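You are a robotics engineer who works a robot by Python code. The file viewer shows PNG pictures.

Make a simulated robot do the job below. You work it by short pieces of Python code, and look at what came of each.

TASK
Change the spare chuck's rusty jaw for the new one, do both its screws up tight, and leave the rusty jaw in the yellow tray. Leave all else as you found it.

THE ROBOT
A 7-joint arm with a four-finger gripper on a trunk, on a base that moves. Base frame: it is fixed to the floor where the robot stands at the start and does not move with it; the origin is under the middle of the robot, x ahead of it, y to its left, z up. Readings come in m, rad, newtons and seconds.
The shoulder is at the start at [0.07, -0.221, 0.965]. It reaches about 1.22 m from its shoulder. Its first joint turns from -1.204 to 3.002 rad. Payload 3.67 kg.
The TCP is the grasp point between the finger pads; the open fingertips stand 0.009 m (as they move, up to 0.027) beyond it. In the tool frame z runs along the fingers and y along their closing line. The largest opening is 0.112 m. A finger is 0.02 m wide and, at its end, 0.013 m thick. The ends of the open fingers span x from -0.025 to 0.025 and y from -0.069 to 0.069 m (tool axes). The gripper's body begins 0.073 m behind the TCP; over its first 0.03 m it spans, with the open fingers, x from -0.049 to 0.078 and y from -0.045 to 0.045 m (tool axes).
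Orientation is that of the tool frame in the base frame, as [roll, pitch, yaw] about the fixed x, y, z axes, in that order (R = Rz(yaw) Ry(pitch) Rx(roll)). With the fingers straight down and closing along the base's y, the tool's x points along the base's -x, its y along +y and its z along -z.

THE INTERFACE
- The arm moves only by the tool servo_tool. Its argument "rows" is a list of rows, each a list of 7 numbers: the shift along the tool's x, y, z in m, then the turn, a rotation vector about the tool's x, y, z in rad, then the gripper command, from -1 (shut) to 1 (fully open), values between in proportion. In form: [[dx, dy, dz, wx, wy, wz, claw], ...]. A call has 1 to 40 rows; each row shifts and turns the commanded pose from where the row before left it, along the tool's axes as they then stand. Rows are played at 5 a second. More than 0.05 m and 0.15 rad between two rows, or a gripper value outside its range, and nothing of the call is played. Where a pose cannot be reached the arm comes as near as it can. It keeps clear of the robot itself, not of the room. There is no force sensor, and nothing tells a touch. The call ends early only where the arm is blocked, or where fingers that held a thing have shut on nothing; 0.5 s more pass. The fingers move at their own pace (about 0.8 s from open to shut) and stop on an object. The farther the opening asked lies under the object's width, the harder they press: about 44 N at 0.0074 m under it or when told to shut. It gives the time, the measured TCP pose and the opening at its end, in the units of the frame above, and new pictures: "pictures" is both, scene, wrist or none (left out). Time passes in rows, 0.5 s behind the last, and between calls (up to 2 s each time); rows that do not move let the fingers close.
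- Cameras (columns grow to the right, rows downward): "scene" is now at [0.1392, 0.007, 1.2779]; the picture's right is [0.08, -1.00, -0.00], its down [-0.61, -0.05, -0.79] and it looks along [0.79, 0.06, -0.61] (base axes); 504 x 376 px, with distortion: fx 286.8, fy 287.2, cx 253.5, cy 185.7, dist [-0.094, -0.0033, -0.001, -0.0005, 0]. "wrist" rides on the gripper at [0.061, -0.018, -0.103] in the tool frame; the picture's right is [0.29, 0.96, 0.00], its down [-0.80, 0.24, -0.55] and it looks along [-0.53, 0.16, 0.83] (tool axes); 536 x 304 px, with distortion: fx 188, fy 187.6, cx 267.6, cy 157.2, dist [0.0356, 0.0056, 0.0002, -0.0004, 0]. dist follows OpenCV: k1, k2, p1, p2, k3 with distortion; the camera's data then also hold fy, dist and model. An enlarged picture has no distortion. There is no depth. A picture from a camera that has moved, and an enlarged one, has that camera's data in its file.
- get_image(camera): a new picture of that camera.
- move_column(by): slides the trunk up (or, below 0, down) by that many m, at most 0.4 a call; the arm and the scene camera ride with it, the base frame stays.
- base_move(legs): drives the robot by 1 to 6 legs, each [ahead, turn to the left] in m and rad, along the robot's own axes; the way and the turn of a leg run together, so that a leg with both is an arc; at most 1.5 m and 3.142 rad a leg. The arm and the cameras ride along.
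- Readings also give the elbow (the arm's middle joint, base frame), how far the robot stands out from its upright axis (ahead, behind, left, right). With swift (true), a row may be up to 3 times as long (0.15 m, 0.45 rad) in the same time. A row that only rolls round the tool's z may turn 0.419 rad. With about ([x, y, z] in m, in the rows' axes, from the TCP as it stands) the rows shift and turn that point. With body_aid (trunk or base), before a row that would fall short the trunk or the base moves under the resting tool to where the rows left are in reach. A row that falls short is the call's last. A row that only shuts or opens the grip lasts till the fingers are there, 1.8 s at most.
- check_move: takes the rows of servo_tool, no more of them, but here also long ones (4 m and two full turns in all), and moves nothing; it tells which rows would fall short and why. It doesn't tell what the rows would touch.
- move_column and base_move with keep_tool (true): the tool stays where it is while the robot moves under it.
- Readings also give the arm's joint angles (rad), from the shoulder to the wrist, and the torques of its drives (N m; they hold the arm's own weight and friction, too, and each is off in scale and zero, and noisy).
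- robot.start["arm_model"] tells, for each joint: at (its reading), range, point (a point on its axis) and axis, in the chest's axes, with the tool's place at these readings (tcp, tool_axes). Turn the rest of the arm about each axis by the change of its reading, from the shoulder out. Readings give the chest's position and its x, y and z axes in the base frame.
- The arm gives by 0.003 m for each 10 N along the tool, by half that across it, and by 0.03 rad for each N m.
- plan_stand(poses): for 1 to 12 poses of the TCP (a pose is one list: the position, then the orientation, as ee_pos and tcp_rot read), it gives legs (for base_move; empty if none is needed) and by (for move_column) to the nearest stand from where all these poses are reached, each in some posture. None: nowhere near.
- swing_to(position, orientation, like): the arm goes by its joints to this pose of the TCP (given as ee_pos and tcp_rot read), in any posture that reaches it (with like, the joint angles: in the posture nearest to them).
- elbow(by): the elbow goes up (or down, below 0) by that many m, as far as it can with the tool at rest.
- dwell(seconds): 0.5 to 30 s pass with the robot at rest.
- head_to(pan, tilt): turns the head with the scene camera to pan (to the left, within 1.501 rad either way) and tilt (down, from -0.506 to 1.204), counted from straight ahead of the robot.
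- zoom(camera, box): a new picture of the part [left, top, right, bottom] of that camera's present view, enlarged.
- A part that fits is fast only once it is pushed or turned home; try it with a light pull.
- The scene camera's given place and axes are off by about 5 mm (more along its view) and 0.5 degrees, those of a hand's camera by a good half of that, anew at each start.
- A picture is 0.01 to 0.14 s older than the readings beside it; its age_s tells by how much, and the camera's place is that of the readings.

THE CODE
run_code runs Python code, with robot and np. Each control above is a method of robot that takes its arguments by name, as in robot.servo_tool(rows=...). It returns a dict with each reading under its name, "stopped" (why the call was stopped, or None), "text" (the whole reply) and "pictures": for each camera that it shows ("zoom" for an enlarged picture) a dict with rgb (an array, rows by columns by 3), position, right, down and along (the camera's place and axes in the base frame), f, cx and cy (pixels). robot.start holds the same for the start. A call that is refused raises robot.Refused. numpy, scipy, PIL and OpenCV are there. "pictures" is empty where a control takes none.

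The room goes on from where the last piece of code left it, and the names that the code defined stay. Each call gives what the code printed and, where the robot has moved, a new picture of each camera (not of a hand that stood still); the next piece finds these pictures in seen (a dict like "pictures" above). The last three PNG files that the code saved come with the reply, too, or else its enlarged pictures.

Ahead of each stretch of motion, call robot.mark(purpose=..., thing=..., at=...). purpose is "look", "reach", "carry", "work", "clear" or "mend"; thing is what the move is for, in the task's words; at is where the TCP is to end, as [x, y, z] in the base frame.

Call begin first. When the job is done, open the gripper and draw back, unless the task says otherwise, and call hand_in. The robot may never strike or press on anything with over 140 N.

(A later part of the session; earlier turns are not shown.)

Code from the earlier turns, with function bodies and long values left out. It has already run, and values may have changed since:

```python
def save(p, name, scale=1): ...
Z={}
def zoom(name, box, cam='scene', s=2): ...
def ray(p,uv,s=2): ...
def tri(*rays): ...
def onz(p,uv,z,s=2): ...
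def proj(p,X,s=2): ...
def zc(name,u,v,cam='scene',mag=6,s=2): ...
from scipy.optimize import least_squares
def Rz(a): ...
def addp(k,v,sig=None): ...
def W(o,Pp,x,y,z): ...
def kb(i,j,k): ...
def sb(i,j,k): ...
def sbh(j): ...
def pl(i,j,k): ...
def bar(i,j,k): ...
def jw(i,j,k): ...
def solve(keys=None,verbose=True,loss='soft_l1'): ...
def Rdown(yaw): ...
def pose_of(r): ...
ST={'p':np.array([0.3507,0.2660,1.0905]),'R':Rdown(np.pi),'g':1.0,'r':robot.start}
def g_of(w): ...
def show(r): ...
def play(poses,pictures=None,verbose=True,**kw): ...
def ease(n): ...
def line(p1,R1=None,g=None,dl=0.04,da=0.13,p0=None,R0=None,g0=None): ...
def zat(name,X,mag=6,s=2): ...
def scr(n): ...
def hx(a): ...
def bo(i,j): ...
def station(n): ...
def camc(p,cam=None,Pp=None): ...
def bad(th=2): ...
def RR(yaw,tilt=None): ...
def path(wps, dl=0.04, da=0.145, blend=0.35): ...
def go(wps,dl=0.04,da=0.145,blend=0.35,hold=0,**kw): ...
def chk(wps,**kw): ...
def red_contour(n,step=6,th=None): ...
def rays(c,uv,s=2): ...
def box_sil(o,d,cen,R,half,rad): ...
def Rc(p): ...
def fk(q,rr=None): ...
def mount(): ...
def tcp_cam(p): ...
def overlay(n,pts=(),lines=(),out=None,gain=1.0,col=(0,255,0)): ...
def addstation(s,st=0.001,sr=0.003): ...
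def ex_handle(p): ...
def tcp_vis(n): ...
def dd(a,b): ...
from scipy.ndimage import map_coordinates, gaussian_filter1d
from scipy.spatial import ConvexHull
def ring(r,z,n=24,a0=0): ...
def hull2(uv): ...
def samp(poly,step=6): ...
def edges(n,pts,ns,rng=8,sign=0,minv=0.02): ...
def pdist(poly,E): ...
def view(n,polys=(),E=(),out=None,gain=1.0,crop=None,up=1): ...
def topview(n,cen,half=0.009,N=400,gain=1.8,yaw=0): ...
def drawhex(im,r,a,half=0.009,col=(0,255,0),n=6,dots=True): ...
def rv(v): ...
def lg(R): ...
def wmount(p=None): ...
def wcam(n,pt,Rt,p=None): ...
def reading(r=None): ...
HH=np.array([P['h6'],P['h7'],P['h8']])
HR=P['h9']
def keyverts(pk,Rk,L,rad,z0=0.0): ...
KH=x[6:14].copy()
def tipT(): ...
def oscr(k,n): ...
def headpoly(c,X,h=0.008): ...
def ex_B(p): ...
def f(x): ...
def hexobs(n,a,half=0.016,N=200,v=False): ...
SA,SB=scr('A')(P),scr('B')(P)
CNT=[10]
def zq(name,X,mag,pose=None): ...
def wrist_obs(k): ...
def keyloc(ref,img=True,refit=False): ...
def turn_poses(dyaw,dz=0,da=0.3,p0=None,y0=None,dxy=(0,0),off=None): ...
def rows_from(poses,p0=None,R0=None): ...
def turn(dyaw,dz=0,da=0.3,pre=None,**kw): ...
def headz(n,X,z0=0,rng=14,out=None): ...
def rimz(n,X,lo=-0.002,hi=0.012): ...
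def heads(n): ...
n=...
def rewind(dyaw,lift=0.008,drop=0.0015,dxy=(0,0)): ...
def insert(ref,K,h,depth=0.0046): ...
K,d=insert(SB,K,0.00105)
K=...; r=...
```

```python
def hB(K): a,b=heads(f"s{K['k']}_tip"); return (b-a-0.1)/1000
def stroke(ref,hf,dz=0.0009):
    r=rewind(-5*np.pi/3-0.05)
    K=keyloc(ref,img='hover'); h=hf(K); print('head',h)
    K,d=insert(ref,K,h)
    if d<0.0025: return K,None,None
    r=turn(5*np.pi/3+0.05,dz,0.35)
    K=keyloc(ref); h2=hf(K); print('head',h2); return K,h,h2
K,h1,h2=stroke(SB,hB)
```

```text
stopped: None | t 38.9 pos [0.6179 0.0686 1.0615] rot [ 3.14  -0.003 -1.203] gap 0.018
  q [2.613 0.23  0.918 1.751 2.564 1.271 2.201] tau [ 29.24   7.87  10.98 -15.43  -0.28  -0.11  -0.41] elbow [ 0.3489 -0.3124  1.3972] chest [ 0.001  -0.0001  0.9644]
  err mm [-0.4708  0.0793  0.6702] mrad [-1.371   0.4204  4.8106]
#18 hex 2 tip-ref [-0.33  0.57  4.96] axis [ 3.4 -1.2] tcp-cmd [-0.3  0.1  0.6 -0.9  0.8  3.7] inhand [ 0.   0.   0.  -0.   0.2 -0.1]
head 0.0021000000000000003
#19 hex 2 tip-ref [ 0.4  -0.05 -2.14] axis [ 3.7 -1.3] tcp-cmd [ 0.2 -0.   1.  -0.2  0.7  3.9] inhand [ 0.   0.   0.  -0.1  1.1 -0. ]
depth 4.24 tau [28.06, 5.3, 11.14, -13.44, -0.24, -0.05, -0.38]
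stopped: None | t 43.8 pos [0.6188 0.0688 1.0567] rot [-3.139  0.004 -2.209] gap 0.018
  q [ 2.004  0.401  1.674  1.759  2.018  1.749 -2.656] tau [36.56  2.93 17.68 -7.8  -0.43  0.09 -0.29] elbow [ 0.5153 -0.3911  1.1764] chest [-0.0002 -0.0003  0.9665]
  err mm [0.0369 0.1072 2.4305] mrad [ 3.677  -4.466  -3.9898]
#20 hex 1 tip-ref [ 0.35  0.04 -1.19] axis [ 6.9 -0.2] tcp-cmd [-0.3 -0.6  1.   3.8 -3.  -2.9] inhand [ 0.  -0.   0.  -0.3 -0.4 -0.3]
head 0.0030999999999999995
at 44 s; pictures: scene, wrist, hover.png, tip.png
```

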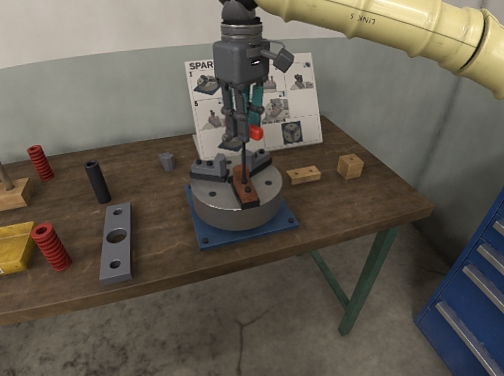

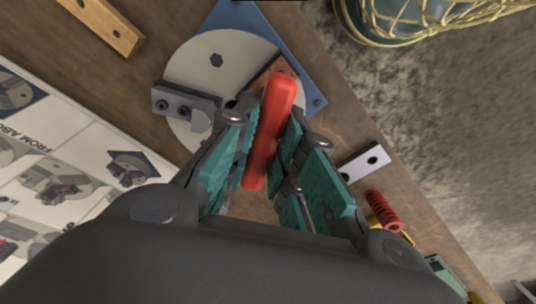

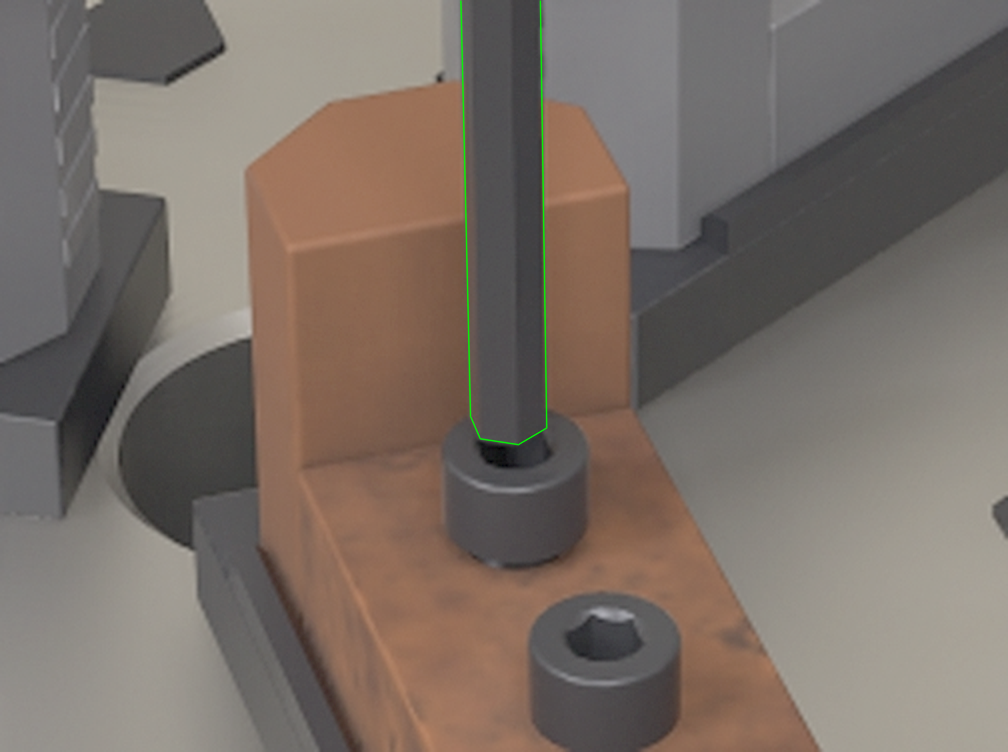

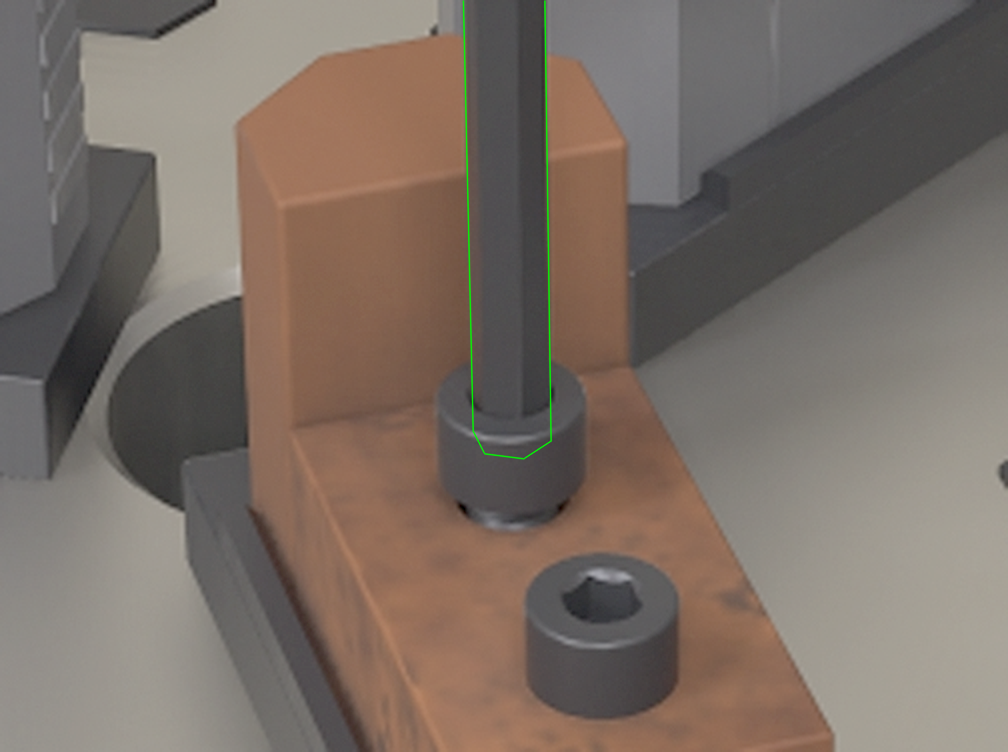

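```python
K,h1,h2=stroke(SB,hB)
```

```text
stopped: None | t 47.9 pos [0.619  0.0692 1.0618] rot [ 3.14  -0.004 -1.206] gap 0.018
  q [2.67  0.185 0.838 1.751 2.646 1.23  2.131] tau [ 28.7    8.83   9.38 -15.49  -0.4   -0.16  -0.39] elbow [ 0.3256 -0.29    1.4108] chest [-0.0002 -0.0001  0.9669]
  err mm [0.3631 1.1374 1.0292] mrad [-2.3049  0.0665  1.8101]
#21 hex 2 tip-ref [ 0.26 -0.06  5.02] axis [ 4.8 -1.6] tcp-cmd [-0.1  0.   0.7 -1.1 -0.5  1.9] inhand [ 0.   0.   0.  -0.1  0.4 -0.1]
head 0.00315
#22 hex 2 tip-ref [ 0.25 -0.13 -0.78] axis [10.3 -0. ] tcp-cmd [-0.6 -0.3  1.4  1.3 -5.8  3.5] inhand [ 0.   0.   0.  -0.2  1.2 -0. ]
depth 3.93 tau [30.2, 6.76, 10.8, -14.21, -0.13, 0.33, -0.43]
stopped: None | t 52.8 pos [0.6179 0.0675 1.0582] rot [-3.138  0.006 -2.205] gap 0.018
  q [ 1.997  0.401  1.688  1.761  2.011  1.759 -2.653] tau [37.72  2.43 17.61 -6.34  0.35  0.74 -0.4 ] elbow [ 0.5178 -0.392   1.1739] chest [ 0.001  -0.0002  0.9631]
  err mm [-0.6528 -1.239   2.9966] mrad [ 4.7044 -6.4493  0.0066]
#23 hex 1 tip-ref [0.54 0.12 0.1 ] axis [11.   3.4] tcp-cmd [-0.5 -1.1  1.4  5.8 -6.6 -0.8] inhand [ 0.   0.   0.  -0.8 -2.1 -0.2]
head 0.0042000000000000015
at 53 s; pictures: scene, wrist, hover.png, tip.png
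```

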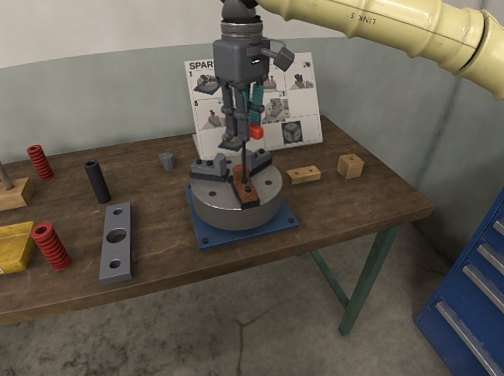

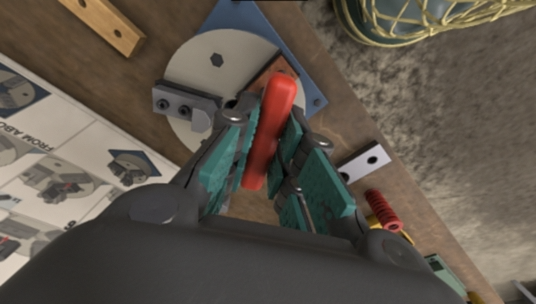

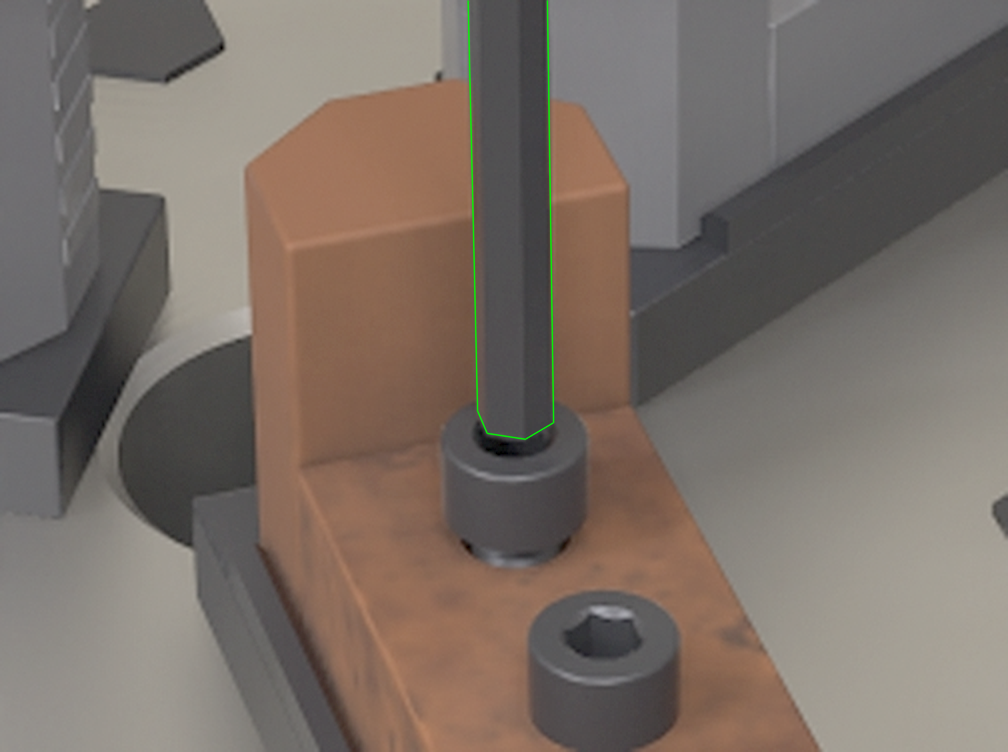

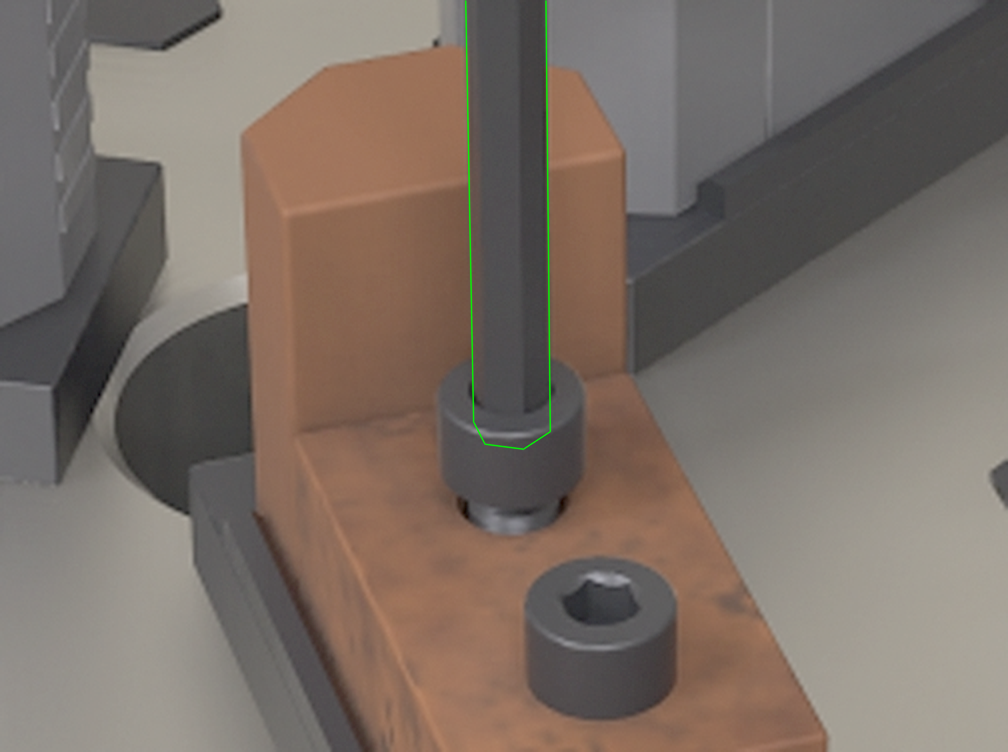

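```python
insert.__defaults__=(0.0040,)
print([heads(f's{k}_tip') for k in range(18,24)])
K,h1,h2=stroke(SB,hB,0.001)
```

```text
[(np.float64(-0.2), np.float64(2.0)), (np.float64(0.1), np.float64(2.25)), (np.float64(0.1), np.float64(3.3)), (np.float64(-0.15), np.float64(3.1)), (np.float64(0.2), np.float64(3.35)), (np.float64(-0.15), np.float64(4.15))]
stopped: None | t 57.0 pos [0.6185 0.069  1.0637] rot [-3.141 -0.002 -1.206] gap 0.018
  q [2.658 0.197 0.859 1.751 2.625 1.241 2.15 ] tau [ 28.28   8.54   9.85 -15.72  -0.31   0.    -0.43] elbow [ 0.331  -0.2969  1.4108] chest [-0.0002  0.0002  0.9667]
  err mm [0.0733 0.8912 1.9953] mrad [ 0.3419 -1.2639  1.8152]
#24 hex 2 tip-ref [-1.03  0.03  6.42] axis [5.6 0. ] tcp-cmd [-1.3 -0.1  1.2  0.7 -1.3  1.3] inhand [ 0.   0.   0.  -0.1  0.6 -0. ]
head 0.0040999999999999995
#25 hex 2 tip-ref [ 0.29 -0.13  0.3 ] axis [5.3 2.9] tcp-cmd [-0.8 -0.7  1.4  3.5 -1.   5. ] inhand [ 0.   0.   0.  -0.1  0.6 -0. ]
depth 3.8 tau [30.15, 5.68, 11.07, -14.0, -0.47, 0.15, -0.28]
stopped: None | t 62.1 pos [0.6186 0.0693 1.0588] rot [-3.138 -0.001 -2.204] gap 0.018
  q [ 1.991  0.396  1.691  1.754  2.011  1.768 -2.655] tau [38.51  2.93 18.52 -7.9  -0.37  0.01 -0.29] elbow [ 0.5212 -0.3886  1.1711] chest [-0.0002 -0.0002  0.966 ]
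  err mm [-0.7773  0.5812  2.4189] mrad [-0.9332 -2.3019  1.015 ]
#26 hex 1 tip-ref [0.5  0.43 1.25] axis [ 5.4 -5.3] tcp-cmd [-0.6  0.4  1.3 -1.4 -1.6  1.2] inhand [-0.   0.   0.  -0.3 -0.4 -0.2]
head 0.004950000000000001
at 62 s; pictures: scene, wrist, hover.png, tip.png
```

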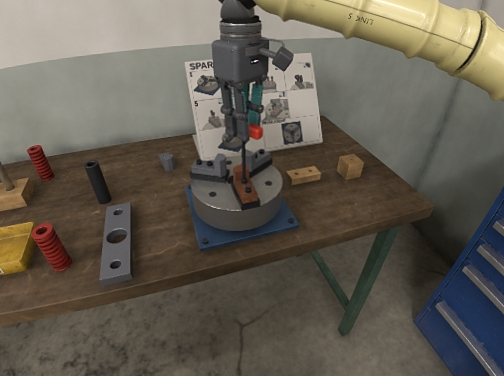

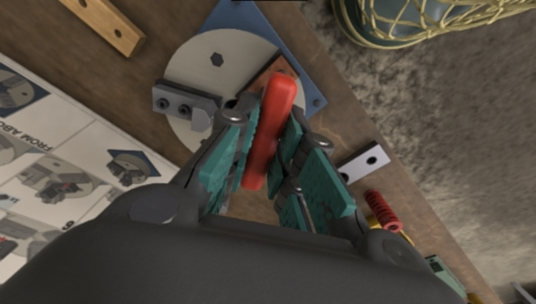

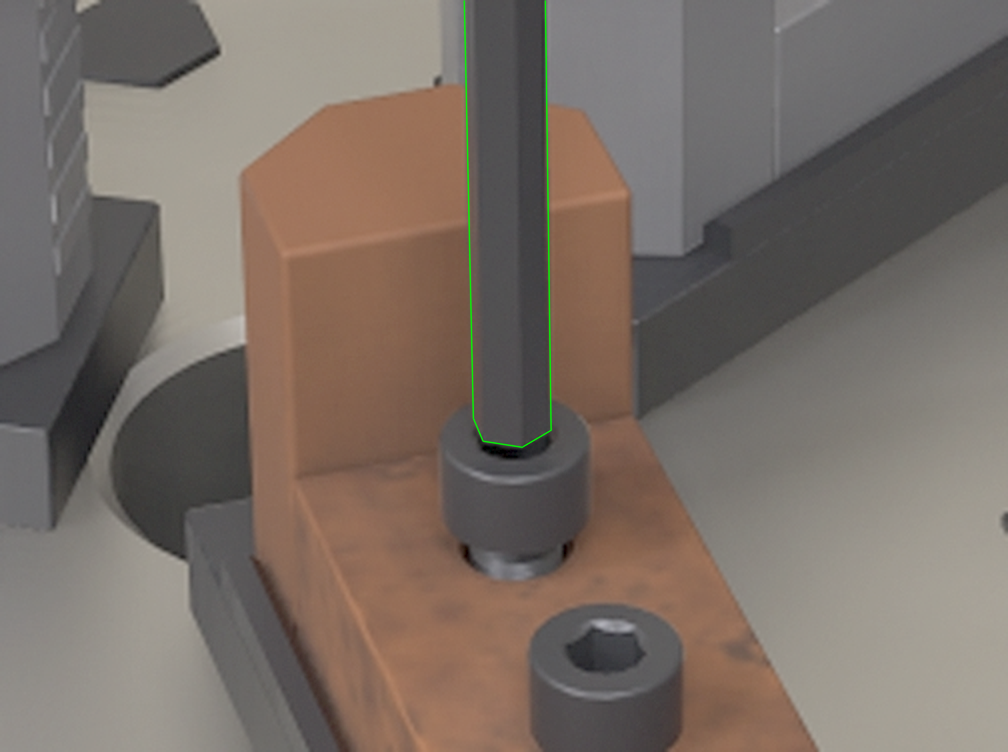

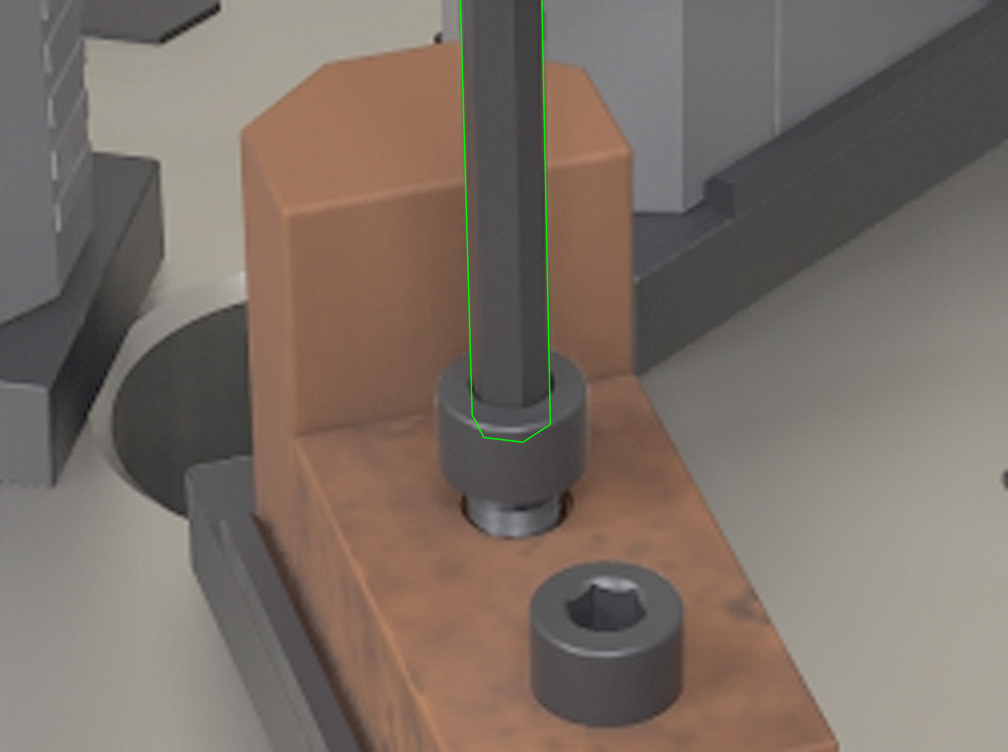

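```python
def heady(n,X,h):
    c=camc(n); pts,ns=samp(headpoly(c,X+[0,0,h]),5); m=(np.abs(ns[:,0])>0.99)
    E=edges(n,pts[m],ns[m],12,sign=1)
    s=least_squares(lambda x:pdist(headpoly(c,X+[0,x[0],h]),E)-x[1]*1000,[0,0],x_scale=1e-3,loss='soft_l1'); return s.x[0]
for k in range(14,27):
    n=f's{k}_tip'; a,b=heads(n); print(k,round(b-a-0.1,2),round((heady(n,SB,b/1000)-heady(n,SA,a/1000))*1000,2))
for i in range(4):
    zq('s_t',SB+[0,0.002*i,0.001*i],12); a,b=heads('s_t'); print(round(b-a-0.1,2),round((heady('s_t',SB,b/1000)-heady('s_t',SA,a/1000))*1000,2))
```

```text
14 1.05 0.01
15 1.05 0.0
16 1.05 0.05
17 2.05 0.02
18 2.1 0.06
19 2.05 0.03
20 3.1 0.02
21 3.15 -0.0
22 3.05 0.02
23 4.2 -0.0
24 4.1 0.02
25 4.1 -0.0
26 4.95 0.35
5.1 0.33
5.0 0.37
5.1 0.4
5.0 0.35
at 62 s; pictures: 276_zoom.png, 278_zoom.png, 280_zoom.png
```

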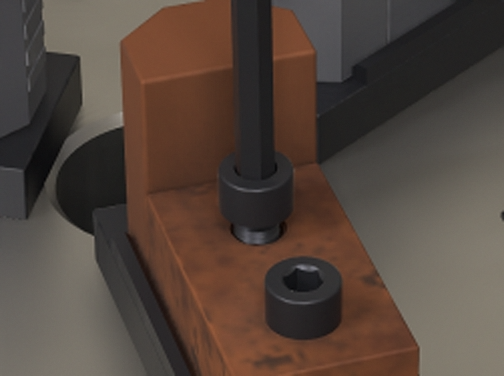

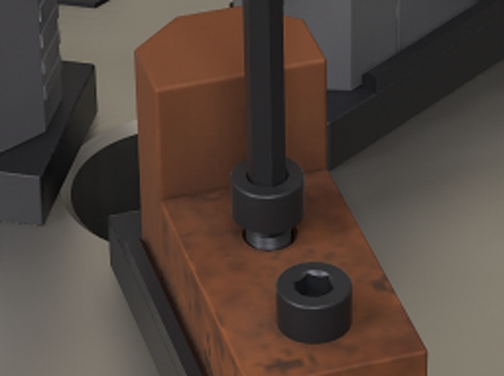

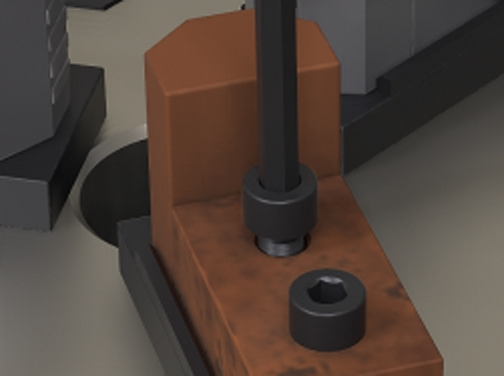

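```python
def hop(dyaw,dxyz,lift=0.008):
    p0=ST['p']; p1=p0+[0,0,lift*0.5]; p2=p0+[0,0,lift]
    T=turn_poses(dyaw,0,0.4,p0=p2); n=len(T); ss=lambda t:(lambda u:u*u*(3-2*u))(np.clip(t,0,1))
    T=[(p+np.r_[np.array(dxyz[:2])*ss((i+1)/n/0.6),(dxyz[2]-lift)*ss(((i+1)/n-0.45)/0.55)],R,g) for i,(p,R,g) in enumerate(T)]
    r=play([(p1,ST['R'],ST['g']),(p2,ST['R'],ST['g']),(p2,ST['R'],ST['g'])]+T,pictures='wrist'); ST['yaw']+=dyaw; return r
robot.mark(purpose='work',thing='outer screw of the rusty jaw',at=list(map(float,SA+[0,0,0.128])))
r=hop(-5*np.pi/3,SA+[0,0,0.0022]-K['tip']+[0.0005,0.0002,0])
K=keyloc(SA); n=f"s{K['k']}_tip"; print(heads(n))
```

```text
Traceback (most recent call last):
  File "code40", line 8, in <module>
    r=hop(-5*np.pi/3,SA+[0,0,0.0022]-K['tip']+[0.0005,0.0002,0])
  File "code40", line 6, in hop
    r=play([(p1,ST['R'],ST['g']),(p2,ST['R'],ST['g']),(p2,ST['R'],ST['g'])]+T,pictures='wrist'); ST['yaw']+=dyaw; return r
  File "code8", line 20, in play
    r=robot.servo_tool(**a)
Refused: row 6 steps farther than a row can; nothing moved
at 62 s; pictures: scene, wrist
```

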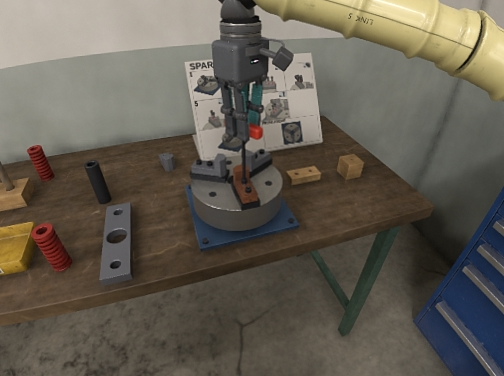

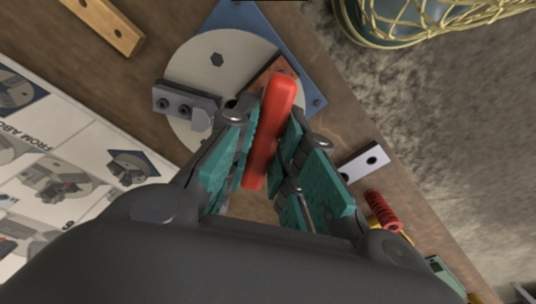

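```python
def hop(dyaw,dxyz,lift=0.008):
    p0=ST['p']; p1=p0+[0,0,lift*0.5]; p2=p0+[0,0,lift]
    T=turn_poses(dyaw,0,0.36,p0=p2); n=len(T); ss=lambda t:(lambda u:u*u*(3-2*u))(np.clip(t,0,1))
    T=[(p+np.r_[np.array(dxyz[:2])*ss((i+1)/n/0.6),(dxyz[2]-lift)*ss(((i+1)/n-0.45)/0.55)],R,g) for i,(p,R,g) in enumerate(T)]
    r=play([(p1,ST['R'],ST['g']),(p2,ST['R'],ST['g']),(p2,ST['R'],ST['g'])]+T,pictures='wrist',swift=True); ST['yaw']+=dyaw; return r
r=hop(-5*np.pi/3,SA+[0,0,0.0025]-K['tip']+[0.0005,0.0002,0],lift=0.009)
K=keyloc(SA); n=f"s{K['k']}_tip"; print(heads(n))
```

```text
stopped: None | t 66.6 pos [0.5955 0.0586 1.0602] rot [ 3.137 -0.001 -1.156] gap 0.018
  q [2.583 0.3   0.997 1.815 2.494 1.299 2.236] tau [ 30.05   4.9   11.88 -14.75  -0.14  -0.21  -0.42] elbow [ 0.3552 -0.3446  1.3841] chest [-0.0001 -0.0002  0.965 ]
  err mm [-0.0085  0.9929  2.5722] mrad [-0.7626  3.8045  1.8073]
#27 hex 2 tip-ref [ 0.13 -0.15  3.2 ] axis [ 2.4 -0.7] tcp-cmd [-0.5  0.   2.1 -0.1  1.8  1.9] inhand [ 0.   0.   0.  -0.2  0.7 -0.1]
(np.float64(0.05), np.float64(5.35))
at 67 s; pictures: scene, wrist, tip.png
```

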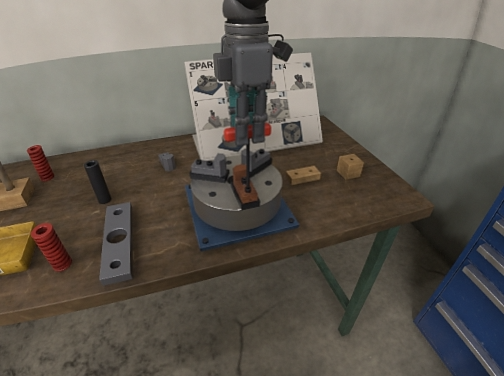

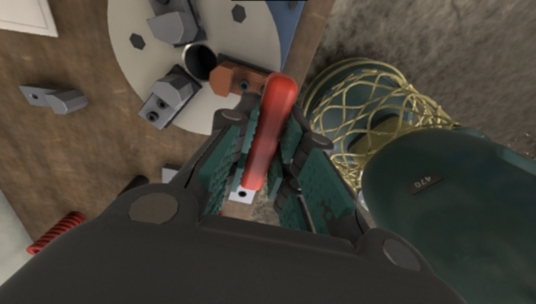

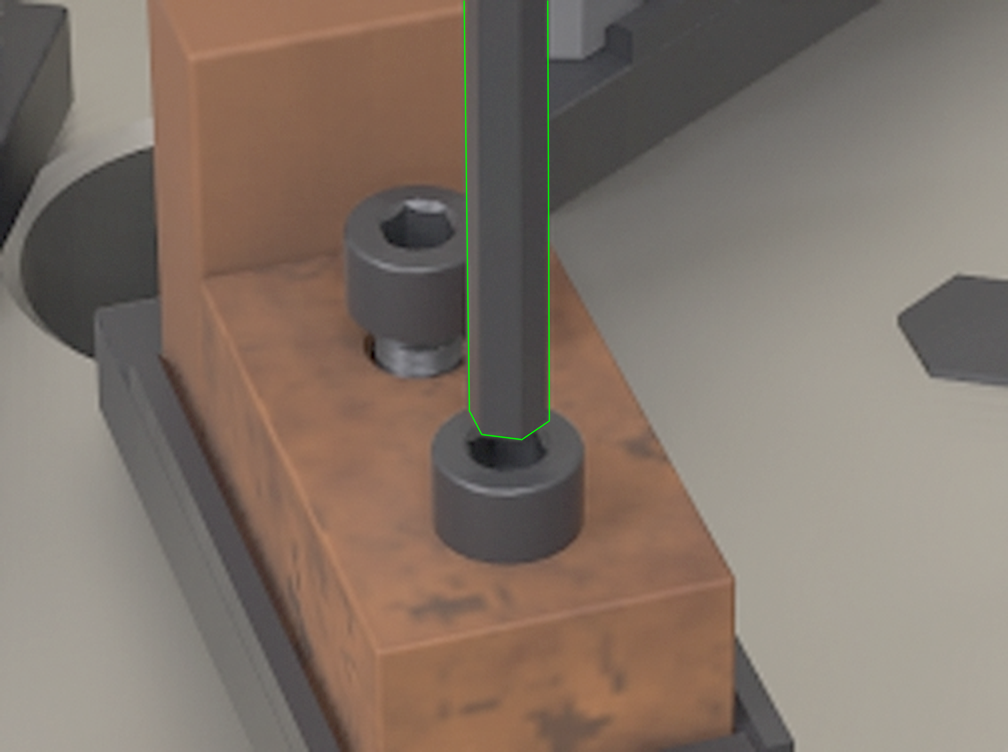

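```python
def hA(K): return rimz(f"s{K['k']}_tip",SA)
def turn2(a1,a2,dz,da1=0.12,da2=0.35):
    # one stroke: a1 rad at the pace da1, then a2 rad at the pace da2
    st=[];tot=a1+a2;sg=np.sign(tot);x=0;v=0
    while x<abs(tot)-1e-9:
        lim=da1 if x<abs(a1) else da2
        if x<abs(a1) and da2<da1: lim=min(lim,np.sqrt(da2**2+2*0.1*max(abs(a1)-x-da1,0)))
        v=min(v+0.12,lim,max(0.05,np.sqrt(2*0.1*(abs(tot)-x)))); x=min(x+v,abs(tot)); st.append(x)
    T=tipT(); piv=ST['p']+ST['R']@T; L=[]
    for x in st:
        R=RR(ST['yaw']+sg*x,ST['tilt']); L.append((piv+[0,0,dz*x/abs(tot)]-R@T,R,ST['g']))
    r=play(L,pictures='wrist'); ST['yaw']+=tot; return r
K,d=insert(SA,K,0,0.0043)
if d>0.0025:
    r=turn2(0.6,5*np.pi/3-0.6,0.001)
    K=keyloc(SA); print('head',hA(K))
    K,h1,h2=stroke(SA,hA,0.001)
```

```text
#28 hex 2 tip-ref [ 1.06 -1.03 -4.07] axis [ 6.8 -9.3] tcp-cmd [-0.1  0.   2.3  1.1  1.9  4. ] inhand [-0.  -0.   0.   0.  11.5 -0. ]
depth 4.07 tau [28.07, 4.7, 11.7, -13.76, -0.46, -0.18, -0.39]
stopped: None | t 72.3 pos [0.5957 0.0584 1.0542] rot [ 3.137 -0.005 -2.2  ] gap 0.018
  q [ 1.991  0.426  1.705  1.82   2.03   1.763 -2.618] tau [36.71  2.33 17.36 -7.19 -0.53  0.06 -0.28] elbow [ 0.5138 -0.4025  1.1722] chest [ 0.0002 -0.0003  0.9651]
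  err mm [0.1809 0.0139 3.0769] mrad [0.677  6.664  4.9928]
#29 hex 1 tip-ref [ 0.27  0.05 -3.51] axis [-1.2 -2.8] tcp-cmd [ 0.1 -0.2  1.8  0.9  5.1  4.9] inhand [ 0.   0.   0.  -0.5 -0.6 -0.3]
head 0.0010000000000000104
stopped: None | t 76.5 pos [0.5956 0.0569 1.06  ] rot [ 3.141  0.001 -1.205] gap 0.018
  q [2.693 0.222 0.852 1.817 2.634 1.216 2.159] tau [ 26.83   7.34   9.92 -15.45  -0.29  -0.07  -0.35] elbow [ 0.3124 -0.3088  1.4191] chest [-0.0002 -0.0004  0.9652]
  err mm [ 0.207  -0.8559  2.3756] mrad [2.7231 0.9129 2.8128]
#30 hex 2 tip-ref [ 1.08 -1.67  3.58] axis [ 7.7 -6.6] tcp-cmd [-0.1 -1.   2.4  1.8 -0.3  3. ] inhand [-0.  -0.   0.   0.   8.9  0. ]
head 0.0009500000000000107
#31 hex 2 tip-ref [ 0.36  0.25 -3.6 ] axis [ 4.7 -4.3] tcp-cmd [ 0.4 -0.6  1.9 -4.3 -0.5  4.8] inhand [-0.   0.   0.   0.1 -0.1 -0.1]
depth 4.55 tau [27.8, 4.79, 11.27, -13.93, -0.1, -0.66, -0.3]
stopped: None | t 81.5 pos [0.5956 0.0591 1.0548] rot [-3.136 -0.001 -2.197] gap 0.018
  q [ 1.991  0.424  1.709  1.822  2.023  1.765 -2.618] tau [36.47  0.42 17.9  -7.27  0.26 -0.35 -0.33] elbow [ 0.5149 -0.4041  1.1684] chest [-0.     -0.0004  0.9645]
  err mm [ 0.9436 -0.6219  2.8041] mrad [-2.1038 -3.921   8.0176]
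#32 hex 1 tip-ref [ 0.84  0.27 -2.55] axis [ 9.1 -1.5] tcp-cmd [ 0.2 -1.5  1.9 -0.7 -3.1  8.3] inhand [ 0.   0.   0.  -0.4 -4.2 -0.2]
head 0.0019500000000000134
at 81 s; pictures: scene, wrist, hover.png, tip.png
```

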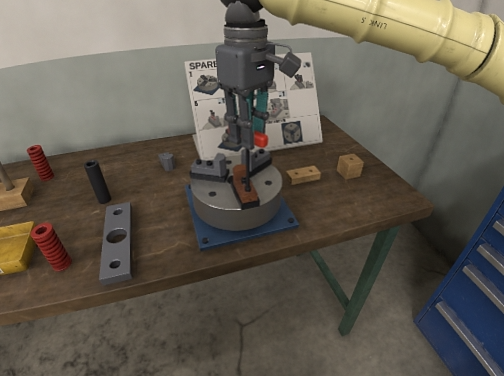

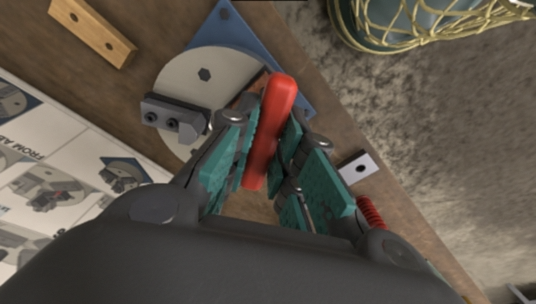

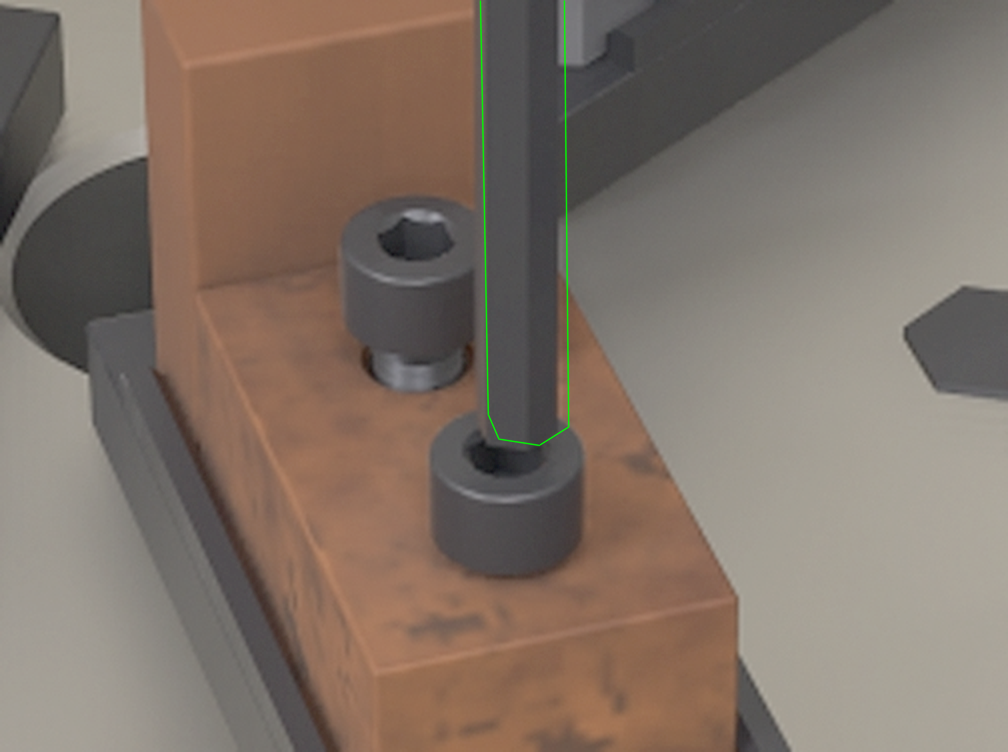

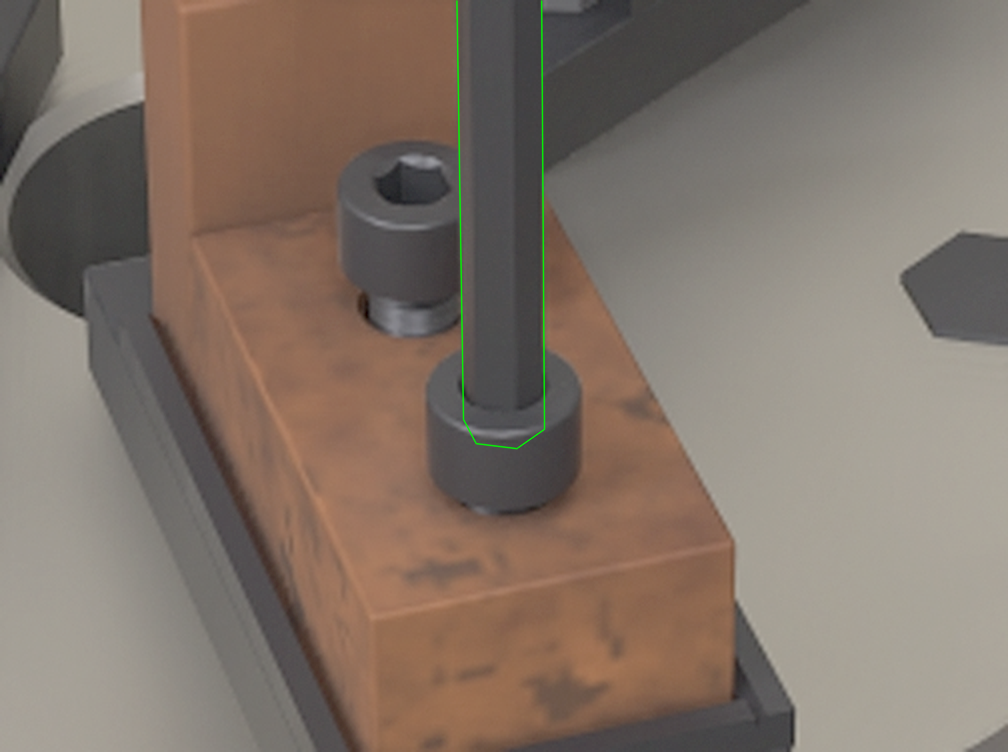

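```python
def rob(r,c=1.5): r=np.asarray(r); return np.sign(r)*c*np.sqrt(np.log1p((r/c)**2))
KH[4]+=0.0004
def keyloc(ref,img=True):
    CNT[0]+=1;k=CNT[0]; pt,Rt=reading(); ob=wrist_obs(k)
    tip0=pt+Rt@tipT(); n1=f's{k}_tip'; n2=f's{k}_key'; zq(n1,tip0+[0,0,0.004],12); zq(n2,tip0+[0,0,0.09],6)
    pk=pt+Rt@KH[:3];Rk=Rt@rv(KH[3:6]); Es={}; C={n:camc(n) for n in (n1,n2)}
    cs=red_contour(n2,8); o,d=rays(C[n2],cs); hl=ConvexHull(cs).vertices; d=d[hl]; d=d[np.abs(box_sil(o,d,pk,Rk,HH,HR))<0.0025]
    def un(x): p=pt+x[:3];R=rv(x[3:6])@Rt; return p,R,p+R@(KH[:3]+x[6:9]),R@rv(KH[3:6]+x[9:12])
    def f(x):
        p,R,pk,Rk=un(x); V=keyverts(pk,Rk,KH[6],KH[7])
        return np.concatenate([x[:3]/0.0006,x[3:6]/0.0012,x[6:9]/0.0001,x[9:12]/0.0015,rob(box_sil(o,d,pk,Rk,HH,HR)/0.0006,3)]+[(proj(wcam(n,p,R),X)-u)/1.5 for n,u,X in ob]+[rob(pdist(hull2(proj(C[n],V)),E)/3) for n,E in Es.items() if len(E)])
    x=np.zeros(12)
    for n,z0,z1,rng in((n2,0.035,0.075,12),(n1,KH[6]-0.045,KH[6]-0.012,6)):
        pts,ns=samp(hull2(proj(C[n],keyverts(pk,Rk,z1,KH[7],z0))),12); m=np.abs(ns[:,0])>0.9
        Es[n]=edges(n,pts[m],ns[m],rng,sign=1,minv=0.06)
        x=least_squares(f,x,x_scale=1e-3).x; p,R,pk,Rk=un(x)
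    tip=pk+Rk[:,2]*KH[6]
    print(f'#{k} hex {len(ob)} tip-ref',np.round((tip-ref)*1000,2),'axis',np.round(Rk[:2,2]*1000,1),'tcp-cmd',dd((p,R),(ST['p'],ST['R'])),'inhand',np.round(x[9:]*1000,1))
    if img: view(n1,[hull2(proj(C[n1],keyverts(pk,Rk,KH[6],KH[7])))],out='tip' if img is True else img,gain=1.6,crop=(200,150,850,700))
    return dict(tip=tip,p=p,R=R,Rk=Rk,k=k)
K,h1,h2=stroke(SA,hA,0.001)
```

```text
stopped: None | t 85.7 pos [0.5949 0.0601 1.062 ] rot [-3.14   0.    -1.206] gap 0.018
  q [2.679 0.232 0.876 1.813 2.613 1.23  2.182] tau [ 26.82   7.45   9.87 -15.15  -0.3   -0.17  -0.36] elbow [ 0.3207 -0.3129  1.4153] chest [-0.0002 -0.      0.9645]
  err mm [0.4154 1.002  3.5029] mrad [ 2.5668 -1.4866  1.8149]
#33 hex 2 tip-ref [0.22 2.   4.78] axis [6.3 1.8] tcp-cmd [ 0.1  0.4  2.8  2.4 -1.9  1.4] inhand [ 0.   0.2 -0.1]
head 0.0020500000000000127
#34 hex 2 tip-ref [ 0.45  0.05 -2.19] axis [7.5 7.5] tcp-cmd [ 0.3 -0.7  2.5  7.5 -3.1  3.7] inhand [ 0.2 -0.4 -0.2]
depth 4.24 tau [28.34, 4.62, 11.26, -14.27, -0.33, 0.38, -0.33]
stopped: None | t 90.7 pos [0.5956 0.057  1.0579] rot [ 3.137  0.005 -2.197] gap 0.018
  q [ 1.976  0.426  1.731  1.82   2.019  1.778 -2.613] tau [37.04  1.54 17.69 -6.62 -0.18  0.16 -0.37] elbow [ 0.5158 -0.4045  1.1614] chest [ 0.0007 -0.0017  0.9639]
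  err mm [ 1.1225 -1.1246  5.1386] mrad [8.746  0.7719 8.0216]
#35 hex 1 tip-ref [ 0.21  0.06 -0.49] axis [3.9 5. ] tcp-cmd [ 0.5 -1.   3.3  7.7 -0.3  8.1] inhand [-1.2 -1.7 -0.2]
head 0.002950000000000016
at 91 s; pictures: scene, wrist, hover.png, tip.png
```

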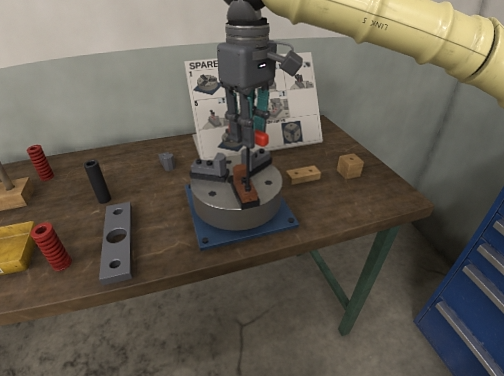

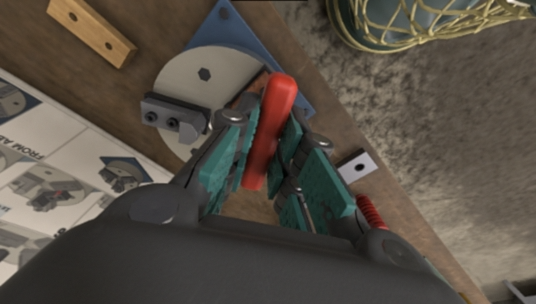

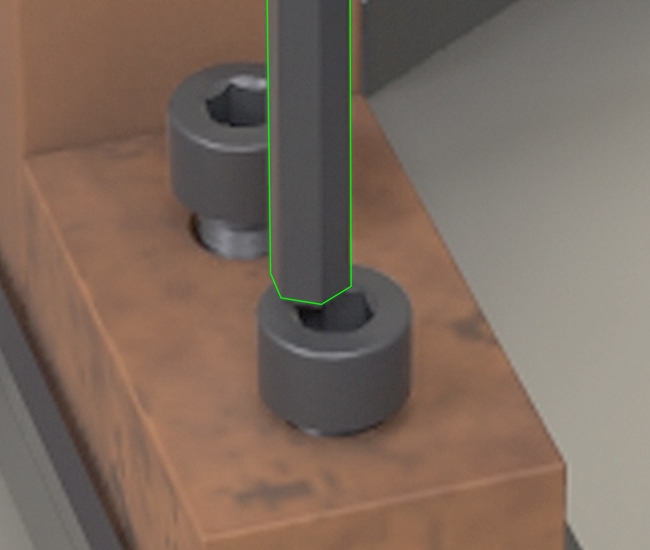

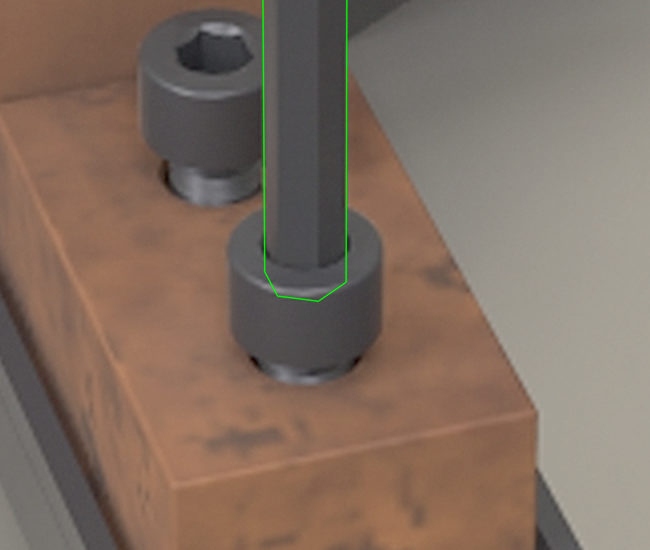

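```python
def sync(p,R):
    ST['p']=np.array(p,float); ST['R']=R
    z=R[:,2]; ax=np.cross([0,0,-1.],z); s=np.linalg.norm(ax); tilt=ax/s*np.arcsin(s) if s>1e-9 else np.zeros(3)
    R0=rv(tilt).T@R; y=np.arctan2(R0[1,0],R0[0,0]); ST['yaw']+= (y-ST['yaw']+np.pi)%(2*np.pi)-np.pi; ST['tilt']=tilt; ST['R']=RR(ST['yaw'],tilt)
def insert(ref,K,h,depth=0.0041,yaw=None):
    sync(K['p'],K['R']); T=ST['R'].T@(K['tip']-ST['p']); yaw=ST['yaw'] if yaw is None else yaw
    t=ST['tilt']*0.3; R=RR(yaw,t); aim=ref+[0.0002,0,h]; hz=min(K['tip'][2]-aim[2],0.0012)
    L=[(aim+[0,0,z]-R@T,R,ST['g']) for z in (hz,hz*0.5,-depth*0.4,-depth*0.8,-depth)]
    r=play(L,pictures='wrist',verbose=False); ST['yaw']=yaw; ST['tilt']=t
    K=keyloc(ref); d=-(K['tip'][2]-ref[2]-h); print('depth',round(d*1000,2),'tau',r['joint torques']); return K,d
K,h1,h2=stroke(SA,hA,0.001)
```

```text
stopped: None | t 94.9 pos [0.5939 0.0579 1.0634] rot [ 3.137 -0.003 -1.204] gap 0.018
  q [2.662 0.248 0.901 1.812 2.59  1.251 2.201] tau [ 27.58   6.69  10.42 -15.65  -0.29  -0.12  -0.41] elbow [ 0.3292 -0.3209  1.4088] chest [ 0.0001 -0.0004  0.9649]
  err mm [-0.4057  0.3992  4.1373] mrad [-2.4414  3.2236  3.8033]
#36 hex 2 tip-ref [-1.26 -0.49  5.92] axis [ 1.9 -1.6] tcp-cmd [-0.7 -0.   3.2 -0.9  2.5  3.7] inhand [ 0.   0.2 -0.2]
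head 0.002950000000000016
#37 hex 2 tip-ref [ 0.71  0.05 -1.03] axis [2.6 4.4] tcp-cmd [ 0.7 -0.5  0.1  3.6  1.   1.2] inhand [ 0.1 -0.1 -0.2]
depth 3.98 tau [29.35, 4.04, 11.77, -14.75, -0.7, 0.02, -0.39]
stopped: None | t 100.0 pos [0.5968 0.0579 1.0576] rot [ 3.14   0.001 -2.201] gap 0.018
  q [ 1.988  0.426  1.716  1.819  2.026  1.77  -2.615] tau [36.99  1.9  17.61 -7.56 -0.31  0.03 -0.32] elbow [ 0.5157 -0.4019  1.1677] chest [ 0.0007 -0.0005  0.965 ]
  err mm [ 1.7543 -0.3947  1.2444] mrad [ 2.6276 -0.0613  0.2613]
#38 hex 1 tip-ref [ 0.27  0.21 -0.31] axis [2.3 0.7] tcp-cmd [ 0.2 -0.5 -0.2  2.1  0.5 -0.1] inhand [-1.5 -1.8 -0.2]
head 0.004000000000000018
at 100 s; pictures: scene, wrist, hover.png, tip.png
```

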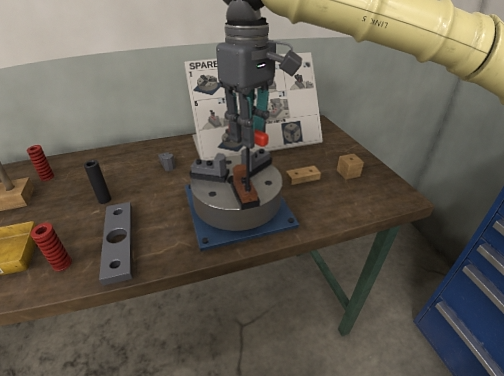

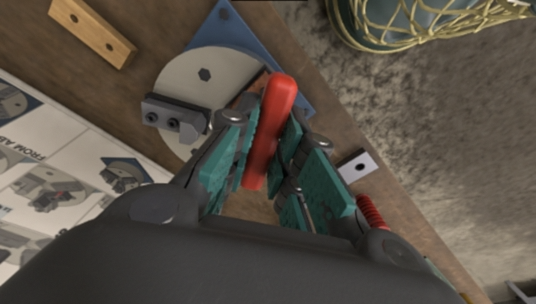

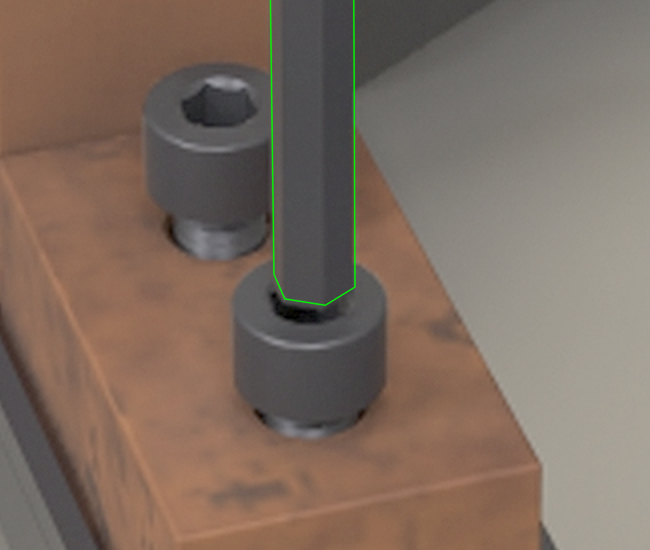

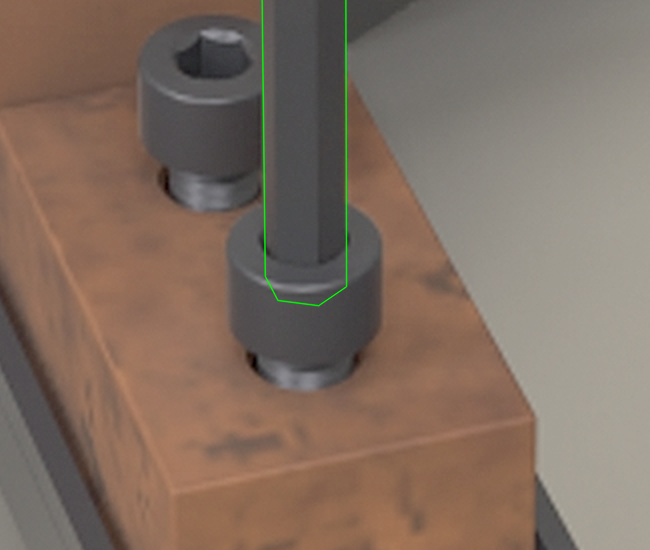

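```python
r=rewind(-5*np.pi/3-0.05)
K=keyloc(SA,img='hover'); h=hA(K); print('head',h)
K,d=insert(SA,K,h)
if d>0.0025:
    r=turn(5*np.pi/3+0.2,0.0013,0.35)
    K=keyloc(SA); print('head',hA(K))
for k in range(33,CNT[0]+1):
    n=f's{k}_tip'; a=rimz(n,SA); print(k,round(a*1000,2),round(heady(n,SA,a)*1000,2))
```

```text
stopped: None | t 104.1 pos [0.5954 0.0582 1.0643] rot [ 3.14  -0.004 -1.199] gap 0.018
  q [2.669 0.243 0.89  1.812 2.597 1.244 2.185] tau [ 27.17   7.54  10.3  -15.59  -0.29  -0.14  -0.42] elbow [ 0.3239 -0.3198  1.4098] chest [ 0.0003 -0.0004  0.9654]
  err mm [0.5238 0.5297 1.4437] mrad [-3.4224 -0.7148  5.0623]
#39 hex 2 tip-ref [0.63 0.01 6.67] axis [6.4 0.3] tcp-cmd [ 0.1  0.   0.3 -1.5 -2.9  6.5] inhand [ 0.3 -1.  -0.2]
head 0.004000000000000018
#40 hex 2 tip-ref [ 0.67  0.02 -0.2 ] axis [ 3.6 -0.4] tcp-cmd [ 0.6  0.3 -0.1 -1.4  1.4 -0.1] inhand [ 0.1 -0.1 -0.1]
depth 4.2 tau [29.21, 6.36, 11.59, -14.12, -0.62, -0.13, -0.36]
stopped: None | t 109.5 pos [0.5961 0.0562 1.0587] rot [-3.14   0.003 -2.044] gap 0.018
  q [ 1.972  0.426  1.737  1.819  2.016  1.784 -2.765] tau [37.15  2.2  18.13 -7.5  -0.48  0.07 -0.31] elbow [ 0.5178 -0.4009  1.1615] chest [ 0.0001 -0.0005  0.966 ]
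  err mm [ 1.2888 -1.7993  0.9981] mrad [ 2.6416 -2.1349  0.7142]
#41 hex 2 tip-ref [ 0.42 -0.2   1.03] axis [4.8 2.5] tcp-cmd [ 0.2 -0.8 -0.2  3.4 -0.3 -0.4] inhand [-1.  -1.7 -0.2]
head 0.005000000000000021
33 2.05 0.01
34 1.95 0.05
35 2.95 -0.01
36 2.95 0.05
37 3.1 0.02
38 4.0 0.2
39 4.0 0.13
40 4.15 0.06
41 5.0 -0.14
at 110 s; pictures: scene, wrist, hover.png, tip.png
```

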